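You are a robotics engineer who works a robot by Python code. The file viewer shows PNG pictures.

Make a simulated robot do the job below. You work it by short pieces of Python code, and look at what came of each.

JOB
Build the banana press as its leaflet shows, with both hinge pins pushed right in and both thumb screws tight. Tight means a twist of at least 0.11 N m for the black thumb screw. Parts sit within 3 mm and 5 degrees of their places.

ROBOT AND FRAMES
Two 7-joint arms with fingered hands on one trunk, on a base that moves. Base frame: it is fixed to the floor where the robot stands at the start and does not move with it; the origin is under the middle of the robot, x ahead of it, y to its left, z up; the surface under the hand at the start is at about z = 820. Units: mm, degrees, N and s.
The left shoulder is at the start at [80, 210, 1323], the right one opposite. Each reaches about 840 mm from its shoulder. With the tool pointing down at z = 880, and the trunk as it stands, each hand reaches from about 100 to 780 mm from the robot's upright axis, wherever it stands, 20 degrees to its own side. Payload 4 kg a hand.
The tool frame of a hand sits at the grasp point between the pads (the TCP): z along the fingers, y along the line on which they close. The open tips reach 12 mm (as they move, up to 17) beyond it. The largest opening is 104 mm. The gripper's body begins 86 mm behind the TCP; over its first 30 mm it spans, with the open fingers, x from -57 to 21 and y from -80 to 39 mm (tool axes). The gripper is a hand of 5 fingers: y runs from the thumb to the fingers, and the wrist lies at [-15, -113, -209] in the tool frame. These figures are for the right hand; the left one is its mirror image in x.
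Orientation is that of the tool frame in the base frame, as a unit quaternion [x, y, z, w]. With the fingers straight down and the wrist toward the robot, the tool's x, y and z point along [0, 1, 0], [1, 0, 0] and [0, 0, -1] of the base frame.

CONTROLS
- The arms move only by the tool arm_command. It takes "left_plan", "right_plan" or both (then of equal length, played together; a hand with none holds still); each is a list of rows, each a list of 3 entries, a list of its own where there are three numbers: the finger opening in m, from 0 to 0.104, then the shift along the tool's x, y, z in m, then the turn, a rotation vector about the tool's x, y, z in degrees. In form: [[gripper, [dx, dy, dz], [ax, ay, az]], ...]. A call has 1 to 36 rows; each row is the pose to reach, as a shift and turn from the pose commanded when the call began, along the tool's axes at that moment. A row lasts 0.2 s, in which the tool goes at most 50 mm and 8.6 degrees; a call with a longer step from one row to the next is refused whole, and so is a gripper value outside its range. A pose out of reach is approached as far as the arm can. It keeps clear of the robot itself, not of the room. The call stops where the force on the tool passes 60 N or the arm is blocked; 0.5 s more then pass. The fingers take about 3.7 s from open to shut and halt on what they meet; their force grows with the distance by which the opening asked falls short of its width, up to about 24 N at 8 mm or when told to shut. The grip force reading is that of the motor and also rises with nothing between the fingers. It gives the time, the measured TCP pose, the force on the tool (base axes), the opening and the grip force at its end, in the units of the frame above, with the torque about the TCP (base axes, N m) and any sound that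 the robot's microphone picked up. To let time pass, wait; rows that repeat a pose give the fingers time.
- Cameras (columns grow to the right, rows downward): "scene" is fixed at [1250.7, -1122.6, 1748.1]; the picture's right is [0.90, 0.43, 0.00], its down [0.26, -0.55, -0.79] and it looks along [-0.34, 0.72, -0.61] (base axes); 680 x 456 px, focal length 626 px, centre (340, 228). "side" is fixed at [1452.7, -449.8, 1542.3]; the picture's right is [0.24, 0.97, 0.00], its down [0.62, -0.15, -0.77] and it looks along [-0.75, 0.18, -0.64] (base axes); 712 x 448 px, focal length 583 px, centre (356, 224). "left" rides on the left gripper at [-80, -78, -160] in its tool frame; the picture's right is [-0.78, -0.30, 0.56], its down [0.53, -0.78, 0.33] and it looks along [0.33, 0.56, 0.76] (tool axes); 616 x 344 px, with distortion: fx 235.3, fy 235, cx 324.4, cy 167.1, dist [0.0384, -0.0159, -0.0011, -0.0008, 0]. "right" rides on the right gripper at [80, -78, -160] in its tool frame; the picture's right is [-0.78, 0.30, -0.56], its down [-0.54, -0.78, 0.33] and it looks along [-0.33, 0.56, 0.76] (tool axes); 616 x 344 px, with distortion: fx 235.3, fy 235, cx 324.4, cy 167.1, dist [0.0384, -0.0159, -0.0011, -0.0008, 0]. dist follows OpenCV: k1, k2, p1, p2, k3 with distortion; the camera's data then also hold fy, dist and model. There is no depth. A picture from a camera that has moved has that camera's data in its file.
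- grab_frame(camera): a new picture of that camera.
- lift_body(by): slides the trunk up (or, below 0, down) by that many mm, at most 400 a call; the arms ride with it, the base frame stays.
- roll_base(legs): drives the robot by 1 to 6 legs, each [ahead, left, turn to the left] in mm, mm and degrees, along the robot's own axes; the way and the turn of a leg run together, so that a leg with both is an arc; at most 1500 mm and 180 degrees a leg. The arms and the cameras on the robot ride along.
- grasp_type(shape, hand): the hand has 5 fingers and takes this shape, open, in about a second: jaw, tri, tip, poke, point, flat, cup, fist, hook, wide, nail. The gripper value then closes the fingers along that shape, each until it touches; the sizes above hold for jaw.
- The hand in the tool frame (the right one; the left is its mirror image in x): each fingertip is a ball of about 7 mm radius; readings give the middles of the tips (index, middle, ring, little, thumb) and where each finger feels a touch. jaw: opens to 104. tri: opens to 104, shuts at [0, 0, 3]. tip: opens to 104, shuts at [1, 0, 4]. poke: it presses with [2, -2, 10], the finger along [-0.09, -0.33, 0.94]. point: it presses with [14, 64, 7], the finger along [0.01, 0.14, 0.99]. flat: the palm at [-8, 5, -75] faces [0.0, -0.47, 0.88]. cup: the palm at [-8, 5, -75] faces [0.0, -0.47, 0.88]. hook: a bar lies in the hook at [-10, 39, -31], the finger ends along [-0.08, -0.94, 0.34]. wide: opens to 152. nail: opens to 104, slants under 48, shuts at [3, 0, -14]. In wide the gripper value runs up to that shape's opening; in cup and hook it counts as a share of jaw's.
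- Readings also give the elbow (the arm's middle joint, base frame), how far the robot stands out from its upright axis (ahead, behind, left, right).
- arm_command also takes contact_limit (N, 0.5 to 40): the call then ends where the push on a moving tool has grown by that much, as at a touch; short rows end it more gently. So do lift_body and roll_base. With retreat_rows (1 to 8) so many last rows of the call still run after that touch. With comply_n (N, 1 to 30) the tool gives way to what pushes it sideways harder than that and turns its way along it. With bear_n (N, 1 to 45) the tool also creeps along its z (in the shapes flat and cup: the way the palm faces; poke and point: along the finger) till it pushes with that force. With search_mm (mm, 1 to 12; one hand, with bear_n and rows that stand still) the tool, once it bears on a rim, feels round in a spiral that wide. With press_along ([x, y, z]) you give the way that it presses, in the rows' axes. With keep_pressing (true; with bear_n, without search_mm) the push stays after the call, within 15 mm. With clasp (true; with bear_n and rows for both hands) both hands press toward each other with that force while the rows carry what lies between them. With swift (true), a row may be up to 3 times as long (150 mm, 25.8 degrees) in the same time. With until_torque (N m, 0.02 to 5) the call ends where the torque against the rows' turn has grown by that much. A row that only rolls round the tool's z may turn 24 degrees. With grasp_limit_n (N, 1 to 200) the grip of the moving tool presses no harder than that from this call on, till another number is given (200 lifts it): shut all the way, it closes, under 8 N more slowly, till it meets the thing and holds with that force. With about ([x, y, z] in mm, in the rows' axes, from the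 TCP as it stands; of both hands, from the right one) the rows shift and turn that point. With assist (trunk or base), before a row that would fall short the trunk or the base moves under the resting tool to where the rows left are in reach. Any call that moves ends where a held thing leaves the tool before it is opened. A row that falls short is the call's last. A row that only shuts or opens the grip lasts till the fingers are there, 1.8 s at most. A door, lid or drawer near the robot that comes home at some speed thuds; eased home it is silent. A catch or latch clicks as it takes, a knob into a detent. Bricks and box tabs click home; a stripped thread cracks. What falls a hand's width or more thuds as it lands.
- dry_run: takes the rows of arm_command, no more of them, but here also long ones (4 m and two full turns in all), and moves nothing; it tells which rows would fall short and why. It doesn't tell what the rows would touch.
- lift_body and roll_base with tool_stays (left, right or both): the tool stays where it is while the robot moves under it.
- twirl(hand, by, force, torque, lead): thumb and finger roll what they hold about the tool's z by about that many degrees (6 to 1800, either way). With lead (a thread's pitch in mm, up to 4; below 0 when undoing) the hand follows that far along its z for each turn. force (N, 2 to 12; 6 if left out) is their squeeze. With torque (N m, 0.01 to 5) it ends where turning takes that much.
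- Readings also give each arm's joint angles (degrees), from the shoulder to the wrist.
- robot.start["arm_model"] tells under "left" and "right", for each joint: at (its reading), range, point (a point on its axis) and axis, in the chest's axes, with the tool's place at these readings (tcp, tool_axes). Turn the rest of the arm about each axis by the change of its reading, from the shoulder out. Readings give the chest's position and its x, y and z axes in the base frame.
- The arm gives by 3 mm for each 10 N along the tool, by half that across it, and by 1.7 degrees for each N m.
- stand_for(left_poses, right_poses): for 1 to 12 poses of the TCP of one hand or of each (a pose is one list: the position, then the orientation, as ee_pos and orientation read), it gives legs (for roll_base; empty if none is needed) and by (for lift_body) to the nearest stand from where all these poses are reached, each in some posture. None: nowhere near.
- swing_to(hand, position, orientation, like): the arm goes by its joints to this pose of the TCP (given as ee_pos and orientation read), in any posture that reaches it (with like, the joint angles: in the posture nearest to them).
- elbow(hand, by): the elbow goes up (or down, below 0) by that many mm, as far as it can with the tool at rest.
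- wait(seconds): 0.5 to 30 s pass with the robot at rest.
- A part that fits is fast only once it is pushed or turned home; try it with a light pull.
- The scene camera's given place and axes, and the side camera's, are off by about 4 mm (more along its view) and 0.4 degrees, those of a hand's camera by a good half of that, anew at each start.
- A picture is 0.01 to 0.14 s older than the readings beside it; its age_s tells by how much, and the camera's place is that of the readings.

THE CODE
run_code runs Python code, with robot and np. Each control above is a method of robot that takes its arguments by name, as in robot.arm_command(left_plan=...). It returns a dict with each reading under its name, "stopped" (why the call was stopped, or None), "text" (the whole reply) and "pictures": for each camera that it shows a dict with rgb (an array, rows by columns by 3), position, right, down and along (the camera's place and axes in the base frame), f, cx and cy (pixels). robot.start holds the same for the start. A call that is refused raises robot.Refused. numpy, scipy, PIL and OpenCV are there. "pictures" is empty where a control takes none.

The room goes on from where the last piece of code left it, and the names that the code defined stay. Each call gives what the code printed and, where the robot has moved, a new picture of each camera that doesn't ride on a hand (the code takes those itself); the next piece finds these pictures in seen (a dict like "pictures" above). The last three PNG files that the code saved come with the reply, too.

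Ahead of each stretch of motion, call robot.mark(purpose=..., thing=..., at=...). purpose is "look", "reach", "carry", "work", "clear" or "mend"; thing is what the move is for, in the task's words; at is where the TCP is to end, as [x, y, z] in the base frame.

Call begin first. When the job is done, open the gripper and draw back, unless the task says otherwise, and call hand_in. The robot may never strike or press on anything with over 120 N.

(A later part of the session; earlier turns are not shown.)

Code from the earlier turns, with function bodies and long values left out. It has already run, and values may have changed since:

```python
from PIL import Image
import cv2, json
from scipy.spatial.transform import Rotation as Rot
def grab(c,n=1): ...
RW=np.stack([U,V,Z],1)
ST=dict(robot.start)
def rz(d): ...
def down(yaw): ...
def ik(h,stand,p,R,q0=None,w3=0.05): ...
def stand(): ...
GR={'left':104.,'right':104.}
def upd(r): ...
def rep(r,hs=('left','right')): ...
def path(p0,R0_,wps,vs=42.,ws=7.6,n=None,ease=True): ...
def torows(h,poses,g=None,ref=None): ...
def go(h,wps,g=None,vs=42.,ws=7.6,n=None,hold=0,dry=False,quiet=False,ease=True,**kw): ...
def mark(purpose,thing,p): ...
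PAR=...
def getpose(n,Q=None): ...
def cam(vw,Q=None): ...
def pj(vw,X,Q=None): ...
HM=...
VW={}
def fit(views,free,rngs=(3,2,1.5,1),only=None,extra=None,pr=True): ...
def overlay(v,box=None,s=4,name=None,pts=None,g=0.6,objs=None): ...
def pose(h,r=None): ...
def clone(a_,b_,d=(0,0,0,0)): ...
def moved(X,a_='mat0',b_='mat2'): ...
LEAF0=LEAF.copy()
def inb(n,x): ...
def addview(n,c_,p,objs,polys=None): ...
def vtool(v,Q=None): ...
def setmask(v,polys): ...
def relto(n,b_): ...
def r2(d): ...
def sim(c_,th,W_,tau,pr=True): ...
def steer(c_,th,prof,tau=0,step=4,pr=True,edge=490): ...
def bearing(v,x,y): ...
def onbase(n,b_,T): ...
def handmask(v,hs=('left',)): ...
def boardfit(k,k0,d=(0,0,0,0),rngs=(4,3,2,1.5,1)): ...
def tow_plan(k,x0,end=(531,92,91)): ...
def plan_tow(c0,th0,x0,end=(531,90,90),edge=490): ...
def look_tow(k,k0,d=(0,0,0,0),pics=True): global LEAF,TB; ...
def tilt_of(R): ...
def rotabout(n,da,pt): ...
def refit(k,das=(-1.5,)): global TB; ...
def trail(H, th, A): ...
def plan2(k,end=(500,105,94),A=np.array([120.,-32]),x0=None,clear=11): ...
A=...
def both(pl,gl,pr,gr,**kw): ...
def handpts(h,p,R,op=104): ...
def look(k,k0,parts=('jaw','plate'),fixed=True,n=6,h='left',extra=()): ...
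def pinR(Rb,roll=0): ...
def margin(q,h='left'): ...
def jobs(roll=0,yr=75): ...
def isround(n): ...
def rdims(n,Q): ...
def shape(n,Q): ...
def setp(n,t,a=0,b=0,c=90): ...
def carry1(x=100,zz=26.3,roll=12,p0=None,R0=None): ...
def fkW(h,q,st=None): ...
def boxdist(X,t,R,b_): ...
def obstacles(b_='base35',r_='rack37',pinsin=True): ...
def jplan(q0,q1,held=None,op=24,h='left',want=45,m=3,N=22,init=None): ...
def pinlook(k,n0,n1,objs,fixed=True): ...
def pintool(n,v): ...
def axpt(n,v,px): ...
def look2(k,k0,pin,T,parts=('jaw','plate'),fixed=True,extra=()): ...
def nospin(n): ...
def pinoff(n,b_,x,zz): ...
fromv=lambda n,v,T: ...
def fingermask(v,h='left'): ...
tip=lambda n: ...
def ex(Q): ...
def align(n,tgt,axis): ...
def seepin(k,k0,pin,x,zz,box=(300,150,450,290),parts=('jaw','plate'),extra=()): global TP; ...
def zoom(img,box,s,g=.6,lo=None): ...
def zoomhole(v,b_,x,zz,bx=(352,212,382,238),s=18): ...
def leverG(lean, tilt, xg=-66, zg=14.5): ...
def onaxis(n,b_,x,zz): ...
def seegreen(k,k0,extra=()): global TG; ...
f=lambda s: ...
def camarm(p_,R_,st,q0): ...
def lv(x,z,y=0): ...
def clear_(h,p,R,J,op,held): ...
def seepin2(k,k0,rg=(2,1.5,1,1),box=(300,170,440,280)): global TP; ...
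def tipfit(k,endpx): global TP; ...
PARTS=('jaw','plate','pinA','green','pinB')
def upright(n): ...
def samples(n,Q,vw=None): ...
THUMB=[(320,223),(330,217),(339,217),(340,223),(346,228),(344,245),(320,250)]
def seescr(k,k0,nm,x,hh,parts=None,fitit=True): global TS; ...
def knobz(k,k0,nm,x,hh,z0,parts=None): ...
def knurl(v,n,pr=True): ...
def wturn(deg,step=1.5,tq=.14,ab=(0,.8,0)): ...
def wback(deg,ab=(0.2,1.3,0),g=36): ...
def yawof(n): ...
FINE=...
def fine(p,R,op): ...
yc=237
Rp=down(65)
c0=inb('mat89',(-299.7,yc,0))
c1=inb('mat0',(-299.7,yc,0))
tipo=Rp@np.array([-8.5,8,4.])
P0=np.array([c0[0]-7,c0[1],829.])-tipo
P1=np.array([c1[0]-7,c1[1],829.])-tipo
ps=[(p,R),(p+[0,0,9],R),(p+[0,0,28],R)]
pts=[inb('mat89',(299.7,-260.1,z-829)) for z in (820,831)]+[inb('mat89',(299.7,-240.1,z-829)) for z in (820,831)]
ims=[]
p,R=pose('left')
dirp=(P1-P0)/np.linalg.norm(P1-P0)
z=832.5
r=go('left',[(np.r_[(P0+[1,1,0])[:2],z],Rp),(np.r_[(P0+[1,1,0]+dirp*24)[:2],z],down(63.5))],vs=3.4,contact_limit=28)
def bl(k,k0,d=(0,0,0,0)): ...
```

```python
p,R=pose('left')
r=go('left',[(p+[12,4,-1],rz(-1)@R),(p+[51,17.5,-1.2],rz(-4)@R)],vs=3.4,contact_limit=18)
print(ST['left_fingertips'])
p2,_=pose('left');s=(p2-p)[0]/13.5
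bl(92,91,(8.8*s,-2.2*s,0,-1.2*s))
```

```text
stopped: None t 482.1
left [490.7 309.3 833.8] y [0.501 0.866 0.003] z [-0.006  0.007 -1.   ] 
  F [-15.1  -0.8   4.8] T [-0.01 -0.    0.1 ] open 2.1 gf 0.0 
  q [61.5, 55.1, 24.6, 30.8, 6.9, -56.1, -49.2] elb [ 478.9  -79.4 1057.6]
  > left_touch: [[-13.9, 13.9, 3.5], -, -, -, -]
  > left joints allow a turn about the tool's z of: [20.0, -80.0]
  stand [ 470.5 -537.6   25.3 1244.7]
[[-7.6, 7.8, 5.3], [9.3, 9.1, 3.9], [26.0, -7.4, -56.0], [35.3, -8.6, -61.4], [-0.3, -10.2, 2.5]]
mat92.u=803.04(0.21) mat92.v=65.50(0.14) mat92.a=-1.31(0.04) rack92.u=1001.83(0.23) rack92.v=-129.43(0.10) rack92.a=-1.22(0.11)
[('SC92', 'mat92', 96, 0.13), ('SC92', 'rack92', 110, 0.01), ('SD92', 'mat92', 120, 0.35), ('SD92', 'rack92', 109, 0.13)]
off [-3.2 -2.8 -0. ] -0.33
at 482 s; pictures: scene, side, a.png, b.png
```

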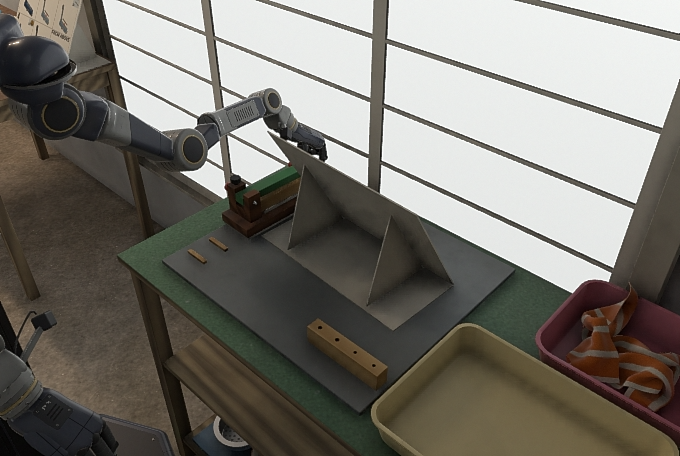

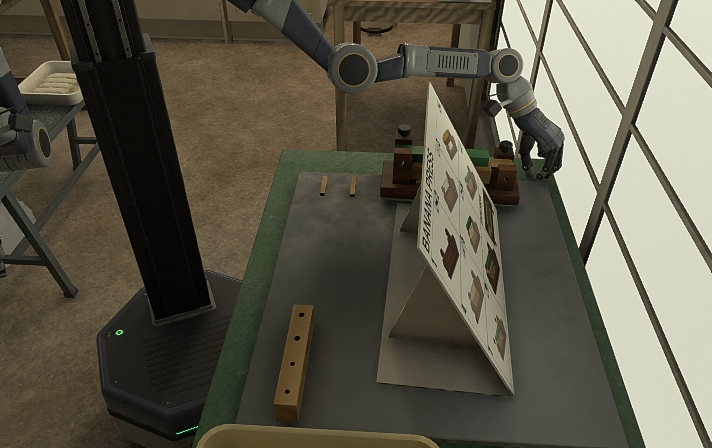

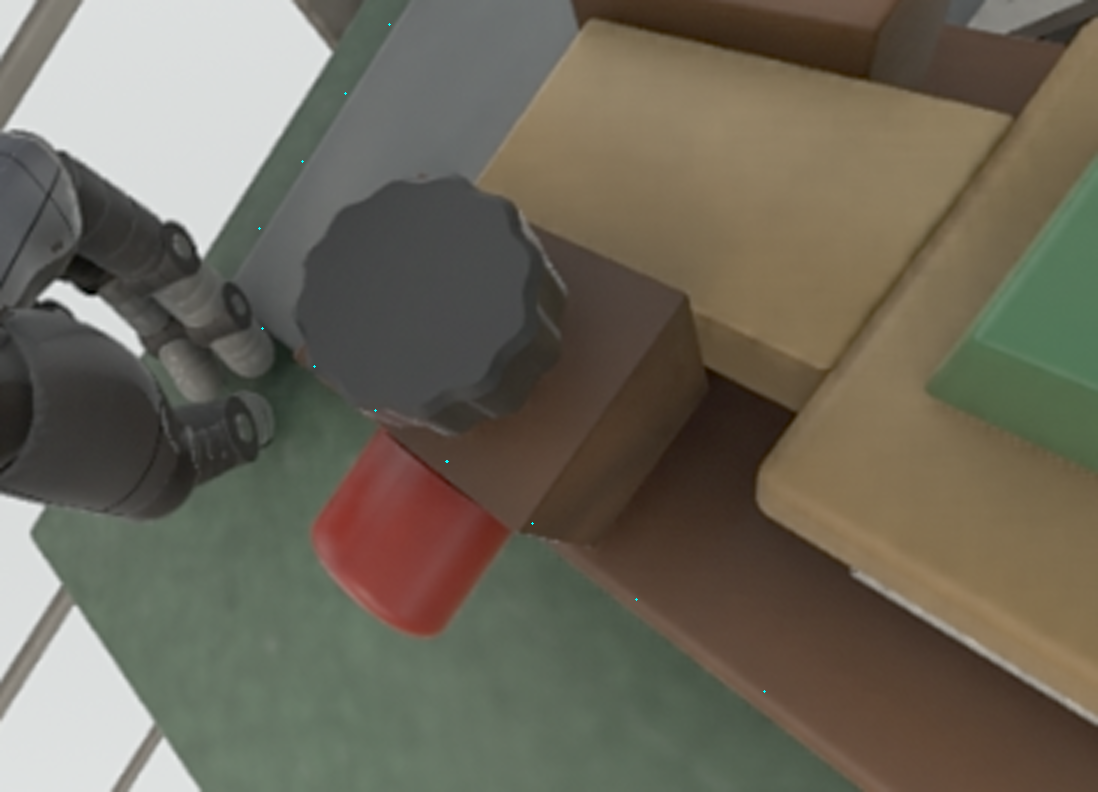

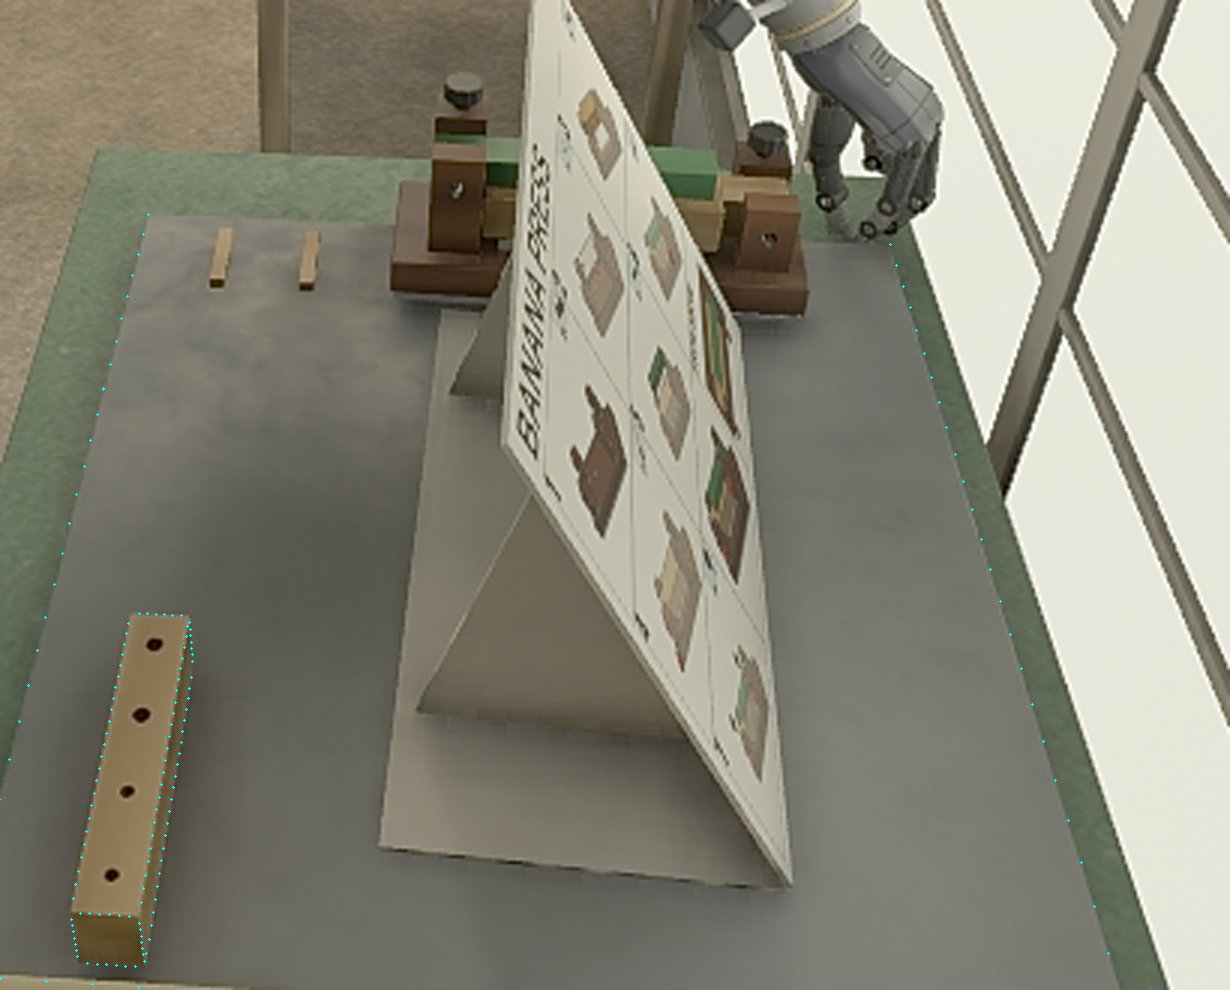

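```python
Tb=relto('base89','mat89');onbase('base92','mat92',Tb)
for x in PARTS+('scrB',): onbase(f'{x}92','base92',relto(f'{x}88','base88'))
LEAF=moved(LEAF0,'mat0','mat92');tb,Rb=getpose('base92');print(tb,yawof('base92'))
FINE=[(o[0],tb,Rb,o[3]) for o in FINE]
p,R=pose('left');endp=np.array([450,-90,1030.])
s2=stand()[:3]+(stand()[3]+90,);pa=p+[-28,-2,22];wo=[(pa+[-14,-50,135],down(58)),(np.array([440,150,1000.]),down(52))]
q=ST['left_joint angles']
for pp,RR in path(pa+[0,0,90],R,wo,36,7.6,None,True):
    q,e,J=ik('left',s2,pp,RR,q);print(pp.round(),q,e,np.round(clear_('left',pp,RR,J,60,None))[[0,-1]],fine(pp,RR,60))
mark('clear','banana press',endp)
r=go('left',[(p+[-14,-1,0],R),(pa,R)],vs=14);assert r['stopped'] is None
r=upd(robot.lift_body(by=90));assert r['stopped'] is None
r=go('left',wo,g=60,vs=36)
vs=look(93,92,PARTS+('scrB',),True,10)
overlay('L93',(0,0,616,344),2,'a.png')
```

```text
[553.27025674 127.97457058 864.21551718] 87.0142328874266
[459. 299. 957.] [ 64.  54.  22.  40.  10. -65. -50.] 0.0 [143.  73.] [107.  78.  69.  74. 114. 191.]
[454. 282. 976.] [ 65.  51.  19.  48.  12. -71. -48.] 0.0 [144.  70.] [117.  86.  84.  80. 117. 197.]
[448. 255. 991.] [ 66.  46.  17.  58.  15. -78. -48.] 0.0 [139.  66.] [124.  84.  89.  74. 112. 186.]
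[444. 223. 996.] [ 67.  41.  15.  68.  18. -83. -48.] 0.0 [133.  61.] [127.  83.  86.  70.  99. 162.]
[441. 191. 999.] [ 68.  36.  13.  76.  20. -87. -49.] 0.0 [133.  57.] [129.  86.  88.  72.  93. 139.]
[ 440.  165. 1000.] [ 70.  32.  12.  82.  23. -90. -49.] 0.0 [136.  54.] [130.  89.  94.  78.  92. 122.]
[ 440.  150. 1000.] [ 71.  30.  11.  85.  24. -92. -49.] 0.0 [139.  54.] [130.  94.  99.  83.  92. 113.]
stopped: None t 483.6
left [473.  308.2 851.5] y [ 0.507  0.862 -0.   ] z [-0.001  0.    -1.   ] 
  F [-1.2  0.3 -0.5] T [0.02 0.01 0.03] open 3.8 gf 0.1 
  q [63.4, 55.6, 24.6, 33.6, 7.8, -60.8, -50.7] elb [ 471.8  -73.7 1061.1]
  > left joints allow a turn about the tool's z of: [20.0, -90.0]
  stand [ 470.7 -537.6   25.2 1244.5]
stopped: None t 487.1
left [438.2 149.6 999.8] y [0.618 0.786 0.009] z [ 0.004  0.008 -1.   ] 
  F [0.2 0.2 0.1] T [-0.01 -0.01  0.  ] open 58.5 gf 0.1 
  q [60.1, 31.9, 28.2, 85.6, 17.6, -94.3, -56.1] elb [ 474.1 -171.1 1069.3]
  > left joints allow a turn about the tool's z of: [140.0, -220.0]
  stand [ 470.6 -537.6   25.2 1334.8]
at 487 s; pictures: scene, side, a.png
```

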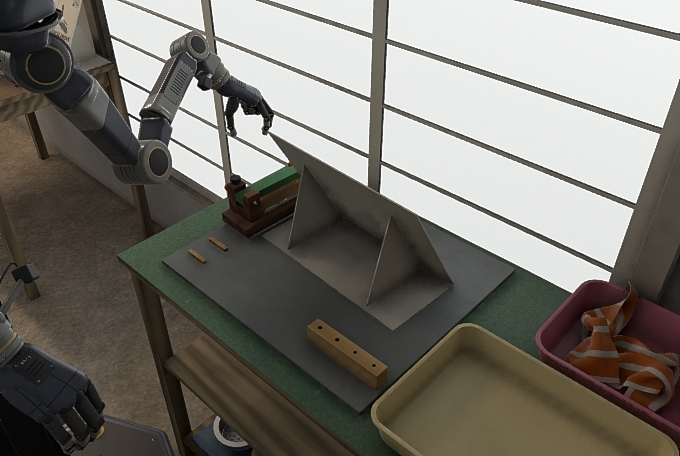

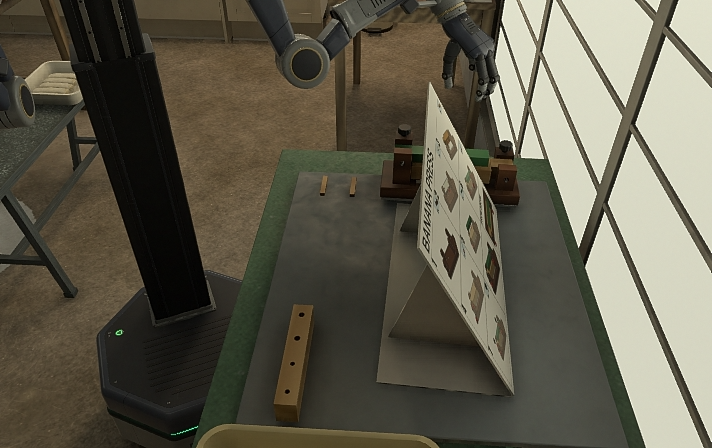

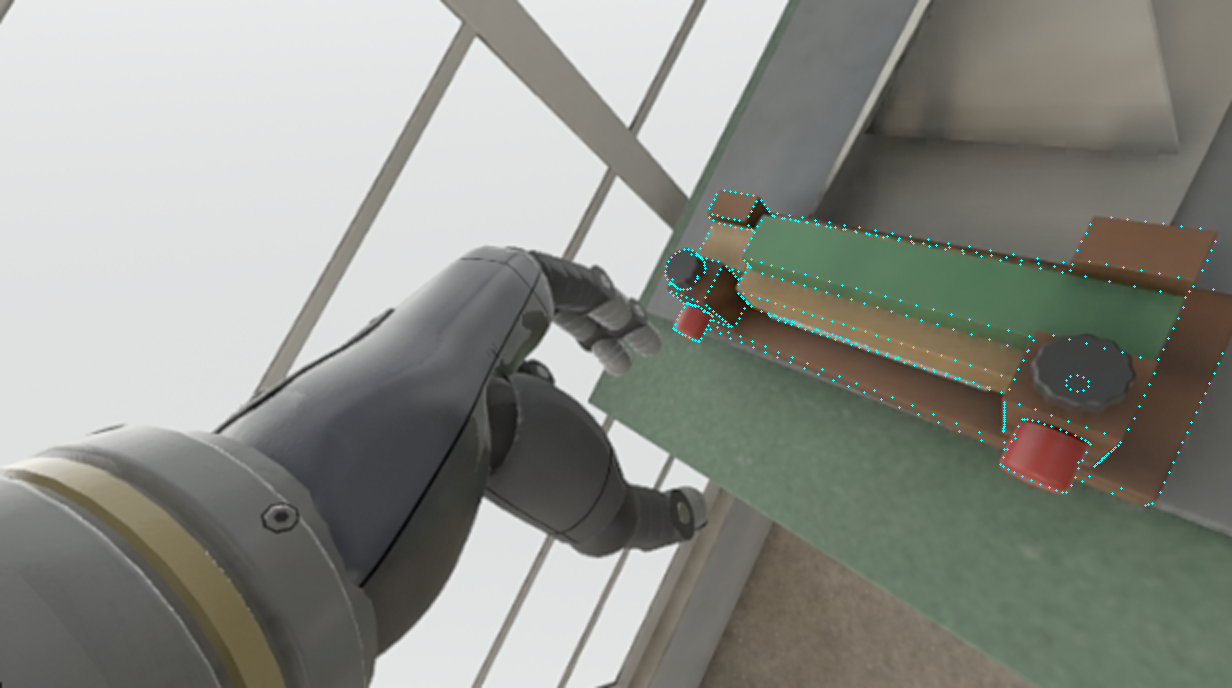

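```python
setmask('L93',HM['left']+[THUMB])
fit(vs,['L93:uvzabc','base93:uva'],rngs=(3,2,1.5,1),only=['base93'])
for x in PARTS+('scrB',): onbase(f'{x}93','base93',relto(f'{x}88','base88'))
clone('scrB93','scrA93');setp('scrA93',inb('base93',(-100,PAR['sy'],PAR['ht']+8.1)))
for v in vs: VW[v]['objs']=list(VW[v]['objs'])+['scrA93']
for x in PARTS+('scrB','scrA'):
    t,R=relto(f'{x}93','base93');print(x,t.round(1),np.degrees(Rot.from_matrix(R).as_rotvec()).round(1))
overlay('L93',(325,80,616,270),5,'a.png')
im=VW['L93']['g'];print(im.shape,im.dtype,im.max())
raw=grab('left',10)['rgb'];Image.fromarray(np.clip(raw,0,255).astype(np.uint8)[80:270,325:616]).resize((291*5,190*5),Image.BICUBIC).save('b.png')
A=np.vstack([np.hstack([robot.start['pictures'][c]['rgb'][:448,:680],np.clip(grab(c,2)['rgb'],0,255).astype(np.uint8)[:448,:680]]) for c in('scene','side')]);Image.fromarray(A.astype(np.uint8)).save('c.png')
```

```text
base93.u=553.31(0.23) base93.v=127.79(0.12) base93.a=86.82(0.10)
[('L93', 'base93', 199, 0.18), ('SC93', 'base93', 229, 0.25), ('SD93', 'base93', 279, 0.24)]
Traceback (most recent call last):
  File "code162", line 7, in <module>
    t,R=relto(f'{x}93','base93');print(x,t.round(1),np.degrees(Rot.from_matrix(R).as_rotvec()).round(1))
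                                                               ~~~~~~~~~~~~~~~^^^
ValueError: Expected `matrix` to have shape (3, 3) or (N, 3, 3), got (3,)
at 487 s; pictures: none, as the robot has not moved
```

```python
def relb(n,b='base93'):
    t,C=getpose(n);tb,Rb=getpose(b);return (Rb.T@(t-tb)).round(1),np.degrees(Rot.from_matrix(Rb.T@C).as_euler('ZYX')).round(1)
for x in PARTS+('scrB','scrA'): print(x,*relb(f'{x}93'))
overlay('L93',(325,80,616,270),5,'a.png')
raw=grab('left',10)['rgb'];Image.fromarray(np.clip(raw,0,255).astype(np.uint8)[80:270,325:616]).resize((291*5,190*5),Image.BICUBIC).save('b.png')
A=np.vstack([np.hstack([np.asarray(robot.start['pictures'][c]['rgb'])[:448,:680],np.clip(grab(c,2)['rgb'],0,255).astype(np.uint8)[:448,:680]]) for c in('scene','side')]);Image.fromarray(A.astype(np.uint8)).save('c.png')
```

```text
jaw [99.9  0.7  8.6] [0.2 0.  0. ]
plate [-5.  -0.3  8. ] [-179.3   -0.1    0.1]
pinA [99.7 46.7 26. ] [-0.2 -0.  -0.3]
green [-100.2   -0.3   40.5] [179.3   0.3  -0.2]
pinB [-100.1   46.4   50.2] [-0.1 -0.1 -0.1]
scrB [100.   30.9  56.3] [-92.6  -0.1  90.1]
scrA [-100.    31.2   80.3] [-86.8  -0.1  90. ]
at 487 s; pictures: a.png, b.png, c.png
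```

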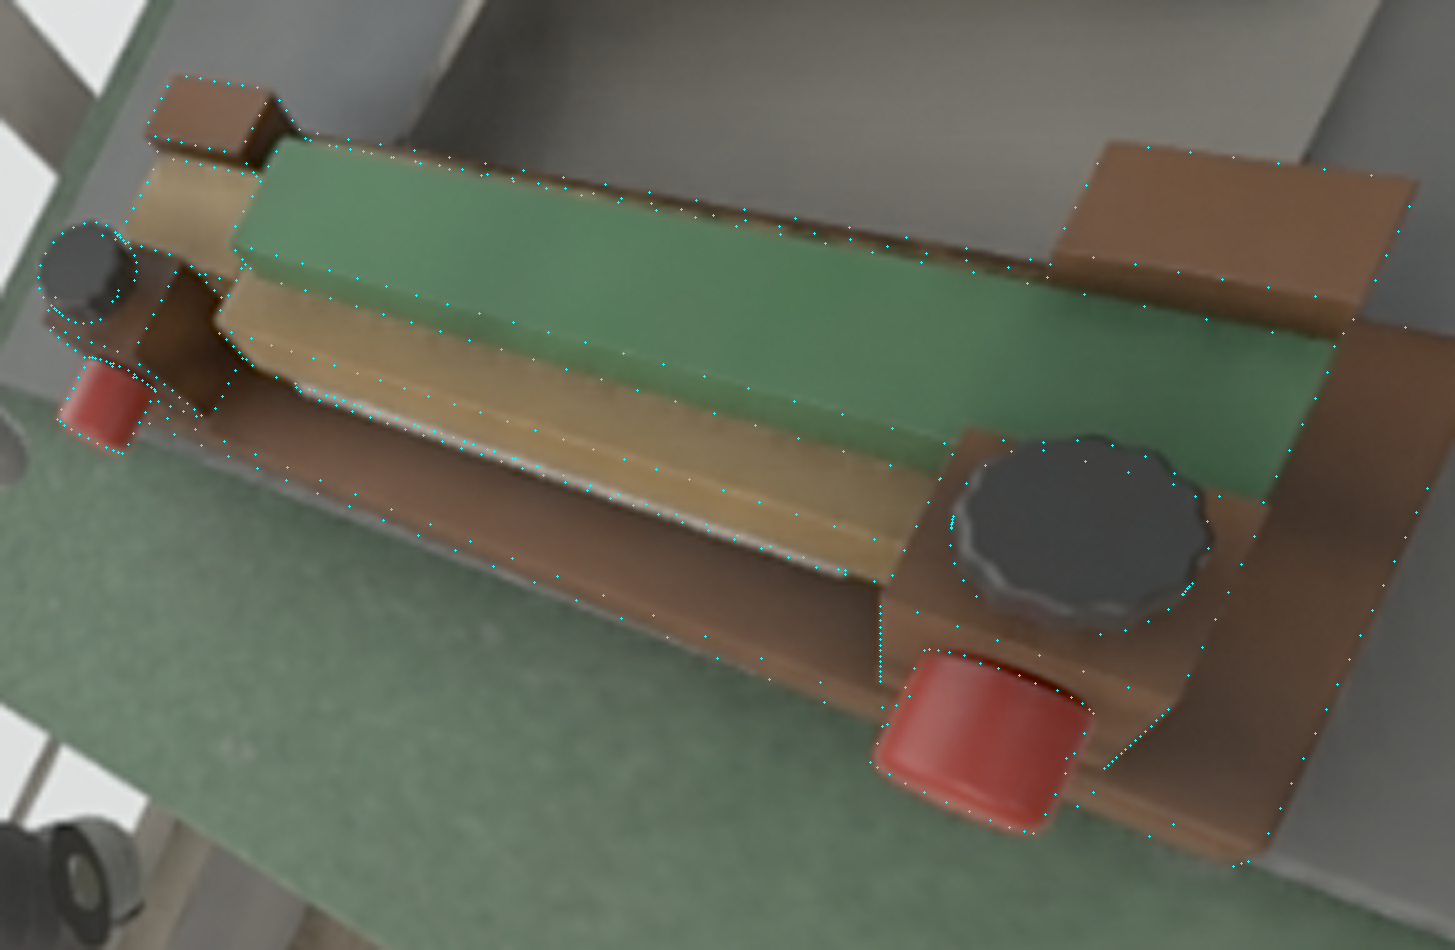

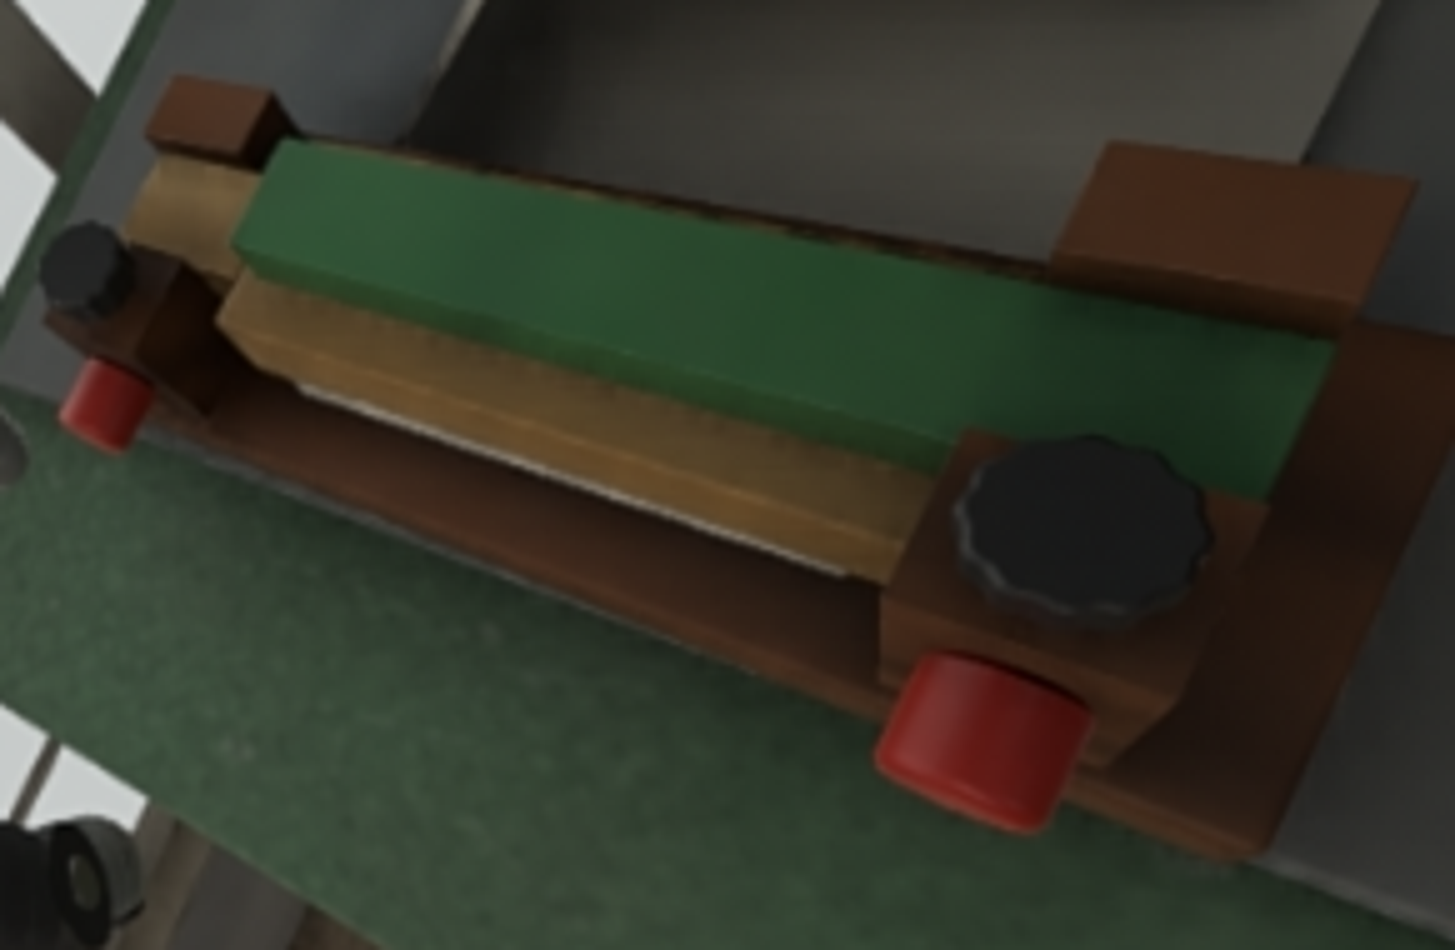

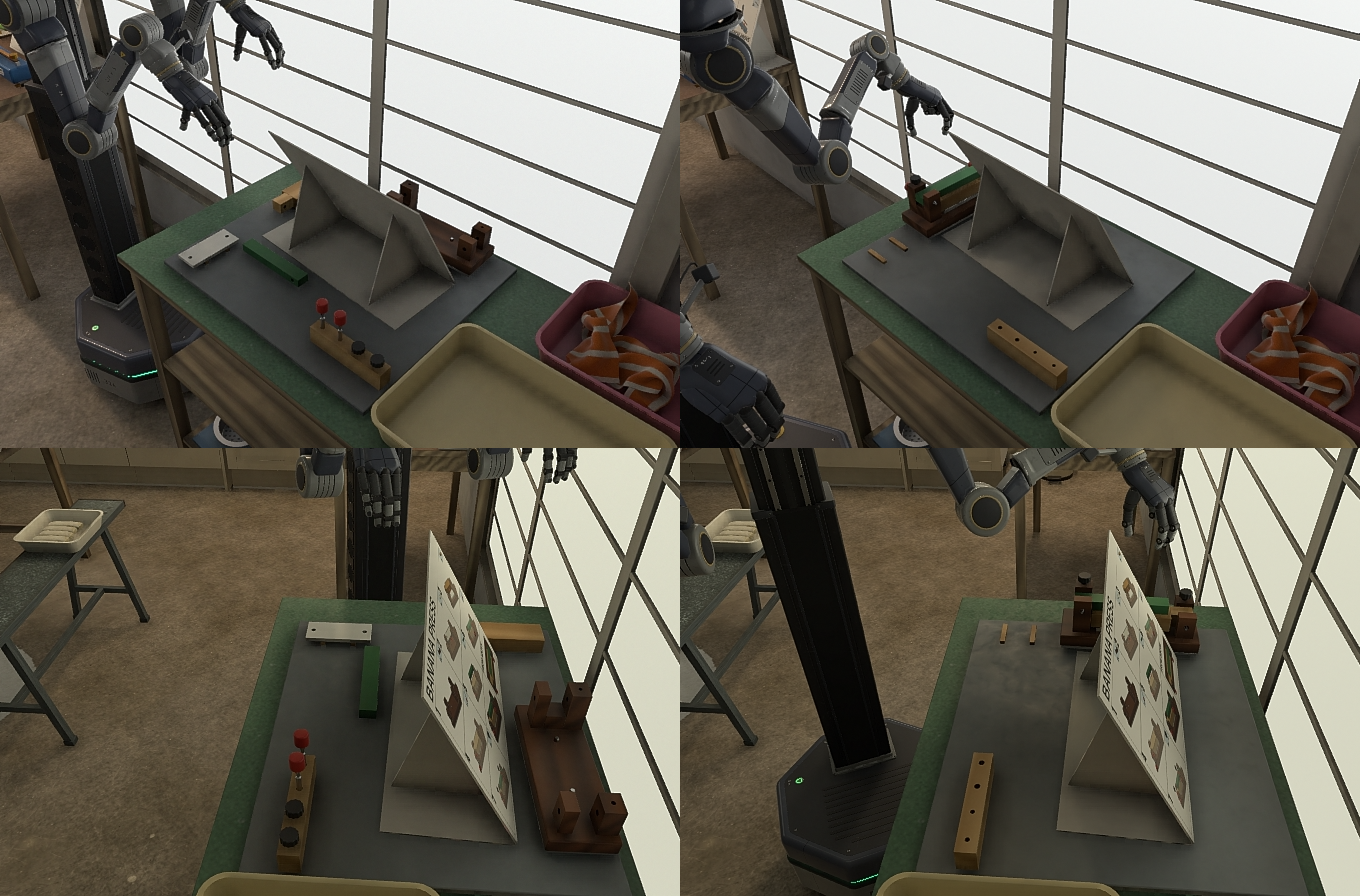

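```python
for n,x,z in(('pinA93',100,PAR['zl']),('pinB93',-100,PAR['zt'])):
    def ex(Q,n=n,x=x,z=z):
        tb,Rb=getpose('base93',Q);o=Rb.T@(getpose(n,Q)[0]-tb);return np.array([o[0]-x,o[2]-z])/.3
    fit(['L93'],[n+':uvz'],rngs=(2,1.5,1),only=[n],extra=ex,pr=False);print(n,relb(n)[0],'post face',PAR['thick'])
for n,x,hh in(('scrA93',-100,'ht'),('scrB93',100,'hl')):
    def ex(Q,n=n,x=x):
        tb,Rb=getpose('base93',Q);o=Rb.T@(getpose(n,Q)[0]-tb)-[x,Q['sy'],0];return o[:2]/.3
    fit(vs,[n+':uvz'],rngs=(2,1.5,1),only=[n],extra=ex,pr=False);print(n,relb(n)[0]-[x,PAR['sy'],PAR[hh]])
# studs in the start picture against the plate's holes
nb=[k[:-2] for k in PAR if k.startswith('base') and k.endswith('.u')][:4];print(nb,list(VW)[:8])
tb,Rb=getpose('base93');hs=[Rb.T@(inb('plate93',(s*PAR['plH'],0,0))-tb) for s in(1,-1)];print(np.round(hs,1))
ims=[]
for v in [v for v in VW if VW[v]['c'] in('scene','side')][:2]:
    pts=[inb(nb[0],h_) for h_ in hs]+[inb(nb[0],h_*[1,1,0]) for h_ in hs];c_=pj(VW[v],inb(nb[0],(0,0,0)))[0].round().astype(int)
    ims.append(overlay(v,(c_[0]-45,c_[1]-45,c_[0]+45,c_[1]+45),8,pts=pts))
Image.fromarray(np.hstack(ims)).save('b.png')
overlay('L93',(480,155,590,255),10,'a.png')
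```

```text
pinA93 [99.8 47.4 26.2] post face 45.40054009559515
pinB93 [-100.1   47.1   50.4] post face 45.40054009559515
scrA93 [-0.1        -0.11251061  8.33907668]
scrB93 [ 0.         -0.01251061  8.31860966]
['base0', 'base1', 'base2', 'base3'] ['SC', 'SD', 'L0', 'L1', 'R0', 'R2', 'L3', 'L4']
[[-56.8  -0.9   8.1]
 [ 46.8   0.3   7.9]]
at 487 s; pictures: b.png, a.png
```

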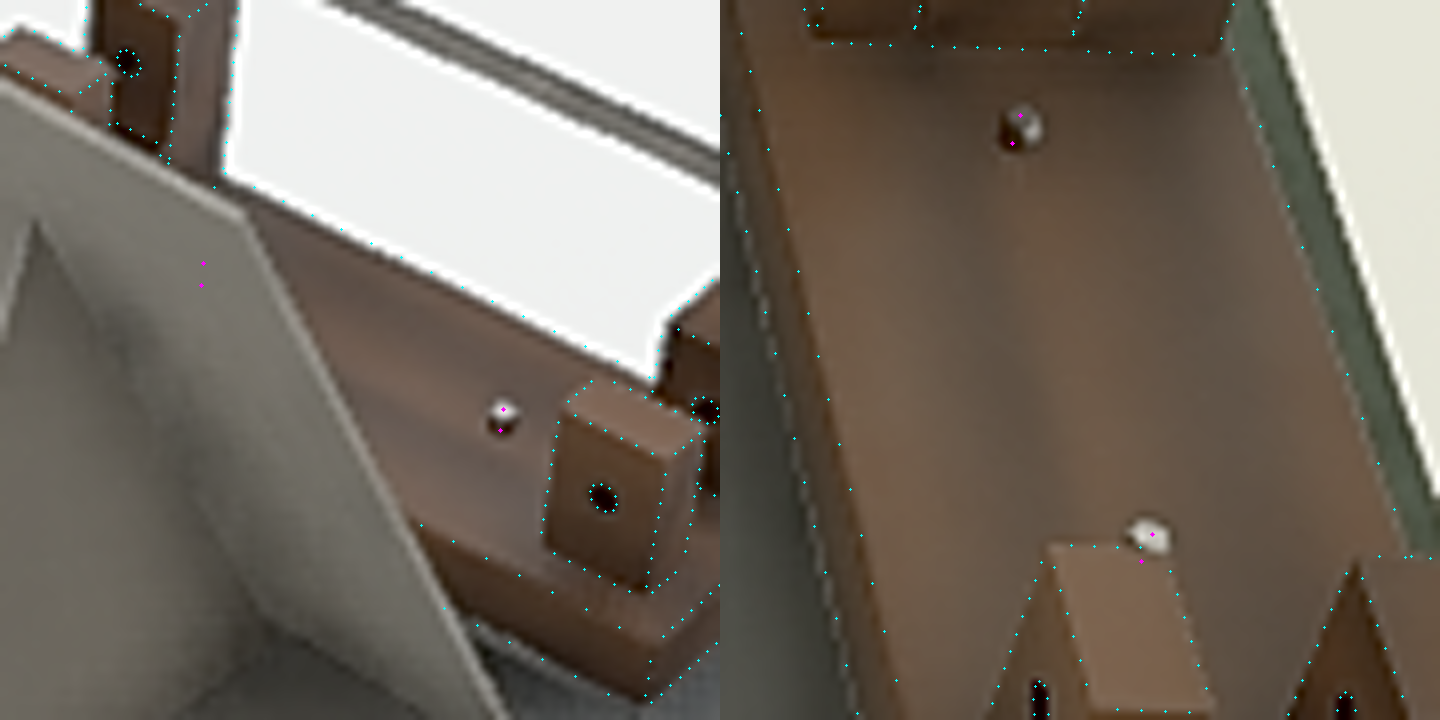

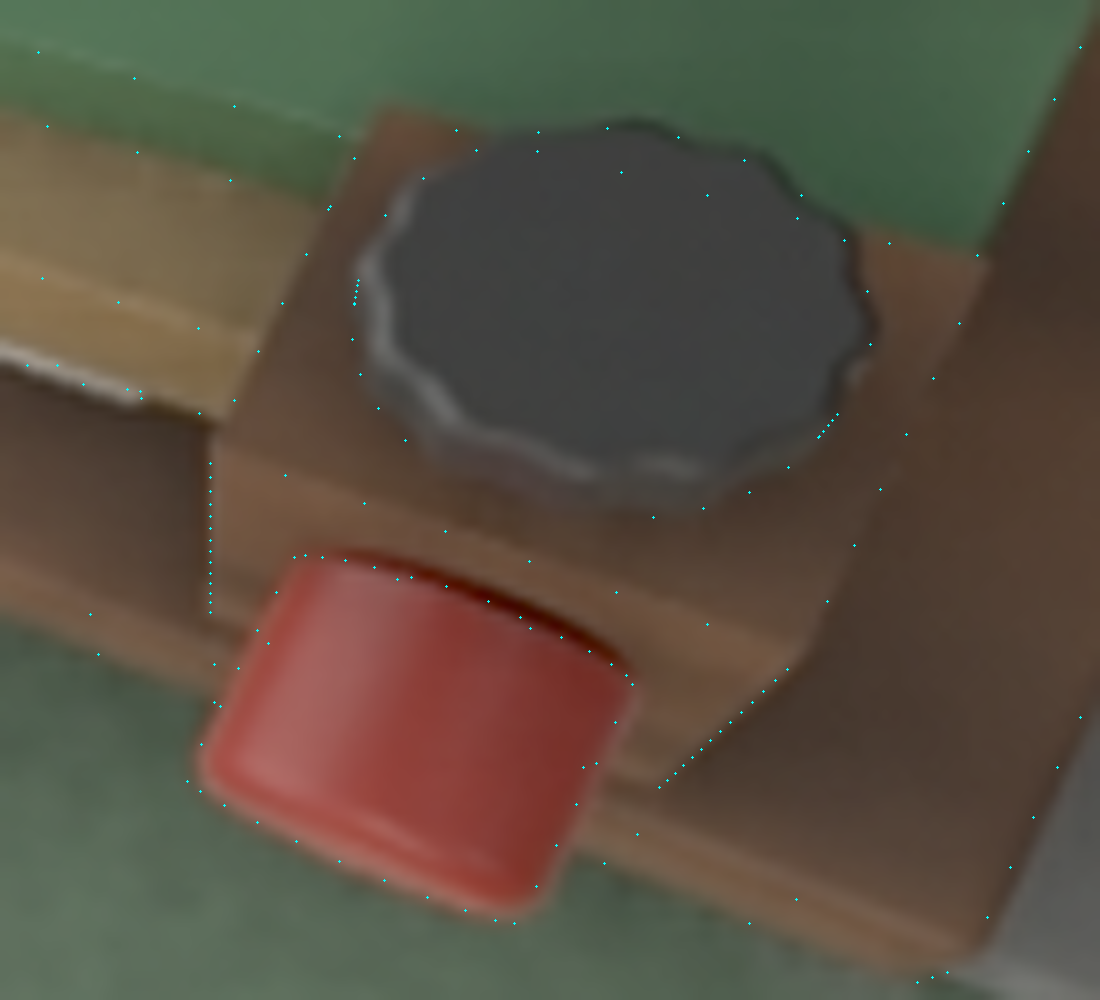

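```python
def rect(v,b,x0,z,S=24):
    xs=np.arange(x0-20,x0+20,1/S);ys=np.arange(38,72,1/S);X=np.stack(list(np.meshgrid(xs,ys))+[np.full((len(ys),len(xs)),z)],-1);tb,Rb=getpose(b)
    uv=pj(VW[v],X.reshape(-1,3)@Rb.T+tb).reshape(len(ys),len(xs),2).astype(np.float32)
    im=np.clip(cv2.remap(VW[v]['g'].astype(np.float32),uv[...,0],uv[...,1],cv2.INTER_CUBIC)*1.5,0,255).astype(np.uint8).copy()
    for y in (45,50,55,60,65,70):
        r_=int((y-38)*S);im[r_,::12]=[0,255,255];cv2.putText(im,str(y),(2,r_-3),0,.6,(255,255,0),1)
    print(v,'camera in base',(Rb.T@(RW.T@cam(VW[v])['position']-tb)).round(1));return im
Image.fromarray(np.hstack([rect('L90','base90',100,PAR['zl'],18),rect('L93','base93',-100,PAR['zt'],18)])).save('a.png')
Image.fromarray(np.hstack([rect('L86','base86',100,PAR['zl'],18),rect('L76','base76',-100,PAR['zt'],18)])).save('b.png')
print([(v,[o for o in VW[v]['objs'] if 'pin' in o]) for v in VW if v[0] in 'LR' and any('pin' in o for o in VW[v]['objs'])])
```

```text
L90 camera in base [ 66.4  45.8 156.1]
L93 camera in base [-101.9   96.2  294.9]
L86 camera in base [ -8.3  79.9 224.3]
L76 camera in base [-217.8  -22.9  285.9]
[('L37', ['pinA37', 'pinB37']), ('L38', ['pinA37', 'pinB37']), ('L39', ['pinB37', 'pinA39']), ('L40', ['pinB37', 'pinA40']), ('L41', ['pinA41']), ('L42', ['pinA42']), ('L43', ['pinA43']), ('L44', ['pinA44']), ('L45', ['pinA45']), ('L46', ['pinA46']), ('L47', ['pinA47']), ('L50', ['pinA50']), ('L51', ['pinA51']), ('L52', ['pinA52']), ('L53', ['pinA53']), ('L54', ['pinA54']), ('L55', ['pinA55']), ('L56', ['pinB37']), ('L57', ['pinB57']), ('L58', ['pinA58', 'pinB58']), ('L59', ['pinA59', 'pinB59']), ('L60', ['pinA60', 'pinB60']), ('L61', ['pinA61', 'pinB61']), ('L62', ['pinA62', 'pinB62']), ('L68', ['pinA68', 'pinB68']), ('L69', ['pinA69',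 'pinB69']), ('L70', ['pinA70', 'pinB70']), ('L71', ['pinA71', 'pinB71']), ('L72', ['pinA72', 'pinB72']), ('L73', ['pinA73', 'pinB73']), ('L74', ['pinA74', 'pinB74']), ('L75', ['pinA75', 'pinB75']), ('L76', ['pinA76', 'pinB76']), ('L80', ['pinA80', 'pinB80']), ('L81', ['pinA81', 'pinB81']), ('L82', ['pinA82', 'pinB82']), ('L83', ['pinA83', 'pinB83']), ('L84', ['pinA84', 'pinB84']), ('L85', ['pinA85', 'pinB85']), ('L86', ['pinA86', 'pinB86']), ('L87', ['pinA87', 'pinB87']), ('L88', ['pinA88', 'pinB88']), ('L90', ['pinA90', 'pinB90']), ('L93', ['pinA93', 'pinB93'])]
at 487 s; pictures: a.png, b.png
```

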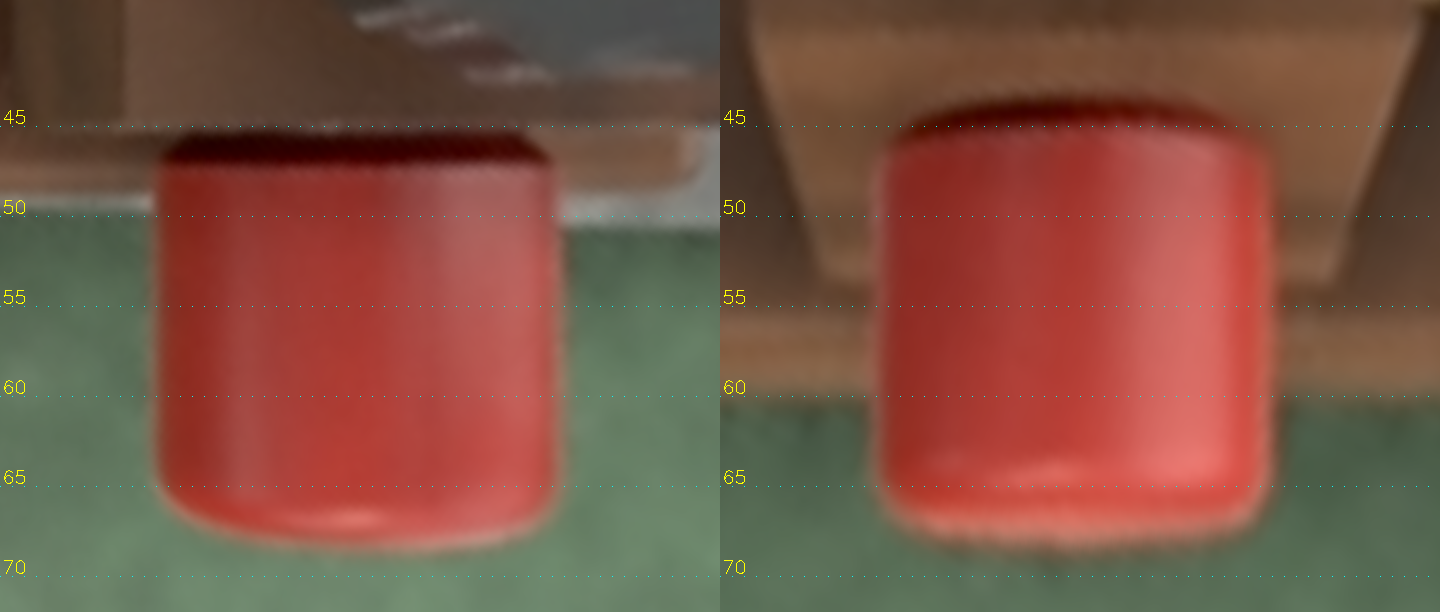

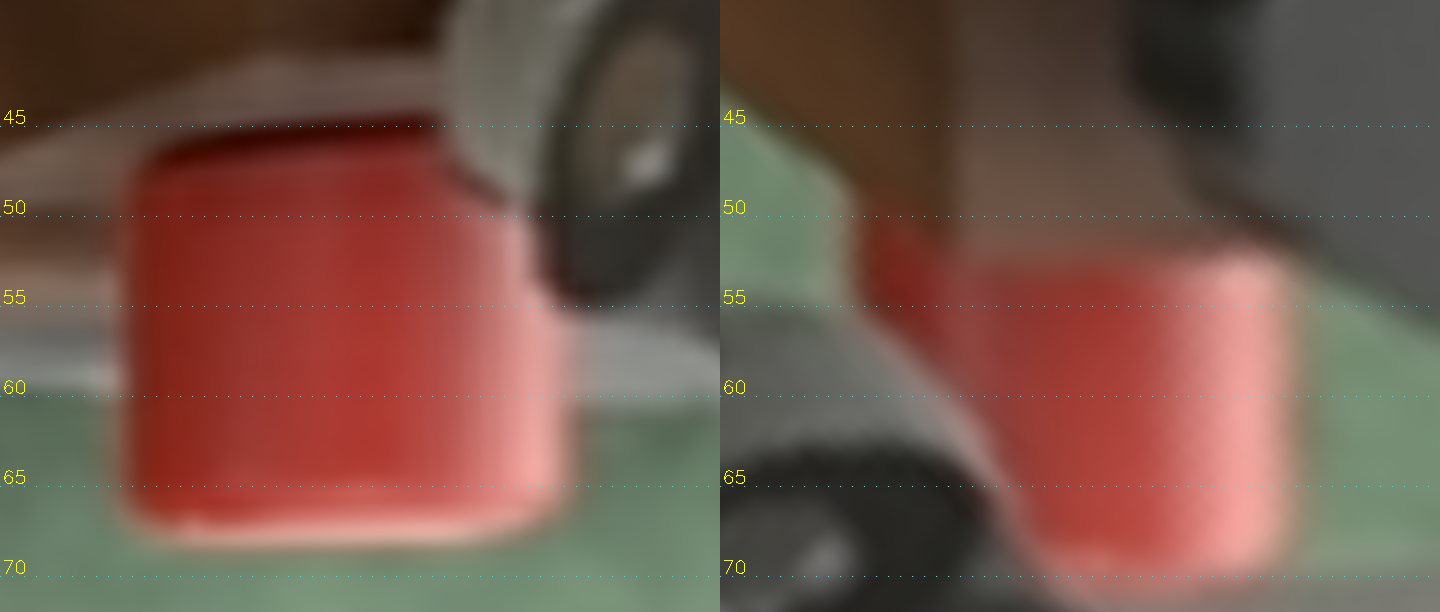

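```python
endp=np.array([360,70,1035.]);p,R=pose('left');ps=path(p,R,[(endp,down(72))],36,7.6,None,True);q=ST['left_joint angles']
for pp,RR in ps:
    q,e,J=ik('left',stand(),pp,RR,q);c_=np.round(clear_('left',pp,RR,J,100,None))[[0,-1]];f_=fine(pp,RR,100);print(pp.round(),q,e,c_,f_);assert c_.min()>25 and f_.min()>40 and e<1
rows=torows('left',ps,100);d=robot.dry_run(left_plan=rows)['text'];print(d[:60]);assert d.startswith('every row')
mark('clear','banana press',endp)
r=upd(robot.arm_command(left_plan=rows,right_plan=[[.08,[0,0,0],[0,0,0]]]*len(rows)));rep(r,('left','right'))
raw=grab('left',6)['rgb'];Image.fromarray((255*(np.clip(raw,0,255)/255)**.7).astype(np.uint8)).resize((1232,688),Image.BICUBIC).save('a.png')
```

```text
[ 429.  140. 1004.] [ 62.  30.  25.  88.  19. -94. -53.] 0.0 [144.  46.] [134.  95. 100.  84.  95. 118.]
[ 409.  120. 1013.] [ 66.  27.  24.  94.  19. -96. -49.] 0.0 [163.  49.] [150. 120. 122. 110. 118. 129.]
[ 389.  100. 1022.] [ 69.  25.  22. 100.  20. -98. -45.] 0.0 [182.  52.] [169. 147. 147. 139. 142. 138.]
[ 369.   79. 1031.] [  73.   23.   21.  104.   20. -100.  -42.] 0.0 [201.  54.] [189. 176. 174. 169. 166. 147.]
[ 360.   70. 1035.] [  76.   22.   19.  106.   20. -100.  -40.] 0.0 [209.  55.] [198. 189. 187. 183. 177. 153.]
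every row is in reach
left fingertips at the last pose, as n
stopped: None t 488.4
left [ 361.5   69.9 1035.5] y [ 0.307  0.952 -0.   ] z [-0.002  0.    -1.   ] 
  F [-0.   0.7 -0.1] T [-0.02 -0.01  0.  ] open 97.4 gf 0.0 
  q [64.0, 24.3, 34.5, 106.6, 15.3, -102.6, -45.6] elb [ 468.4 -204.8 1054.3]
right [ 917.  -580.6 1029.7] y [ 0.902  0.432 -0.01 ] z [-0.004 -0.016 -1.   ] 
  F [ 0.1  0.  -0.8] T [0.   0.05 0.  ] open 80.1 gf 0.0 
  q [18.1, -1.9, -8.4, 130.9, 5.1, -92.8, -8.3] elb [ 609.1 -699.7 1035.2]
  > left joints allow a turn about the tool's z of: [50.0, -230.0]
  > right joints allow a turn about the tool's z of: [60.0, -230.0]
  stand [ 470.6 -537.6   25.2 1334.8]
at 488 s; pictures: scene, side, a.png
```

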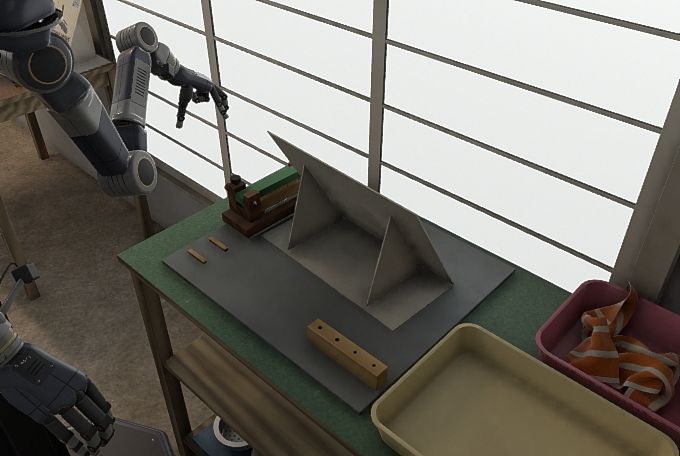

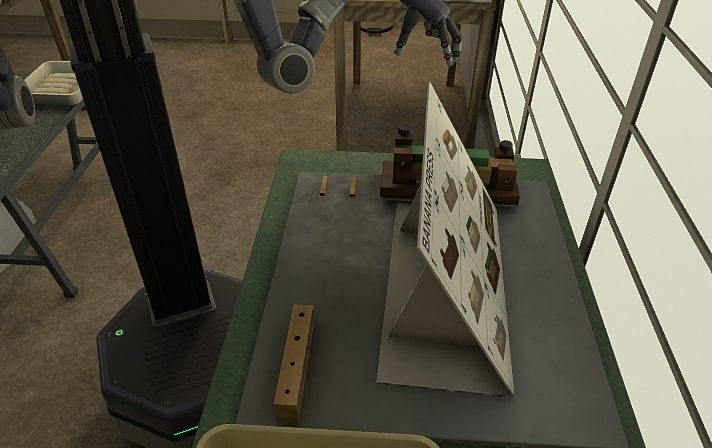

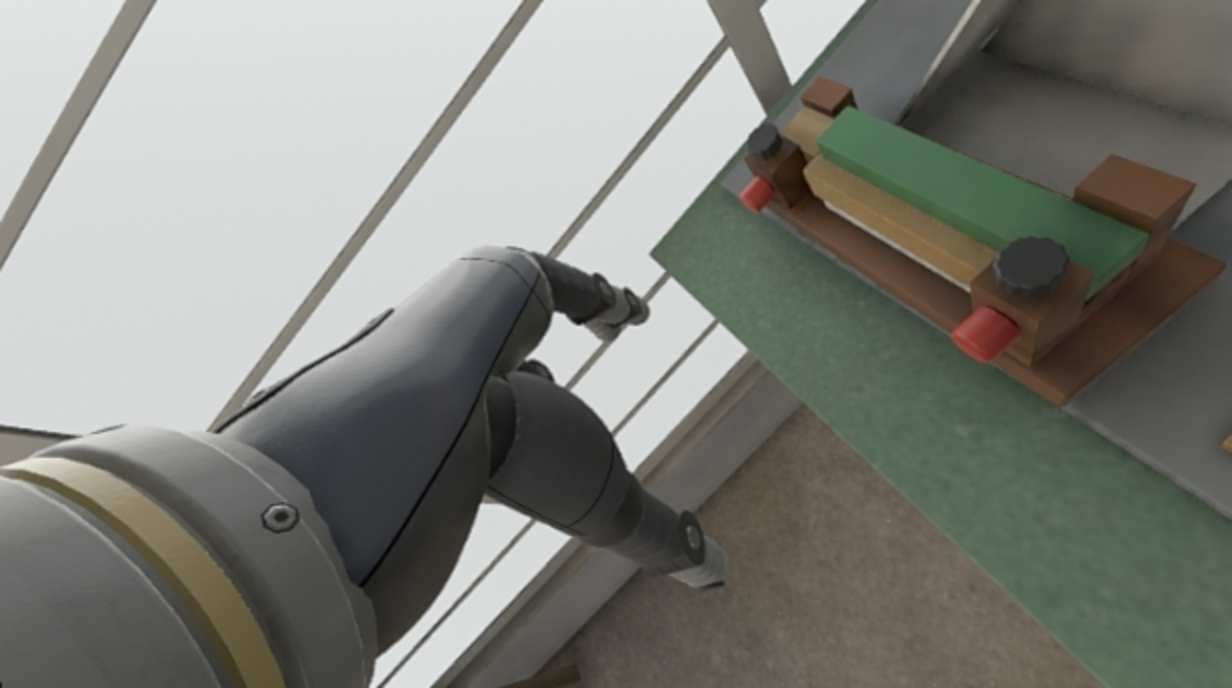

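Request:
hand_in()

```text
Handed in.
```

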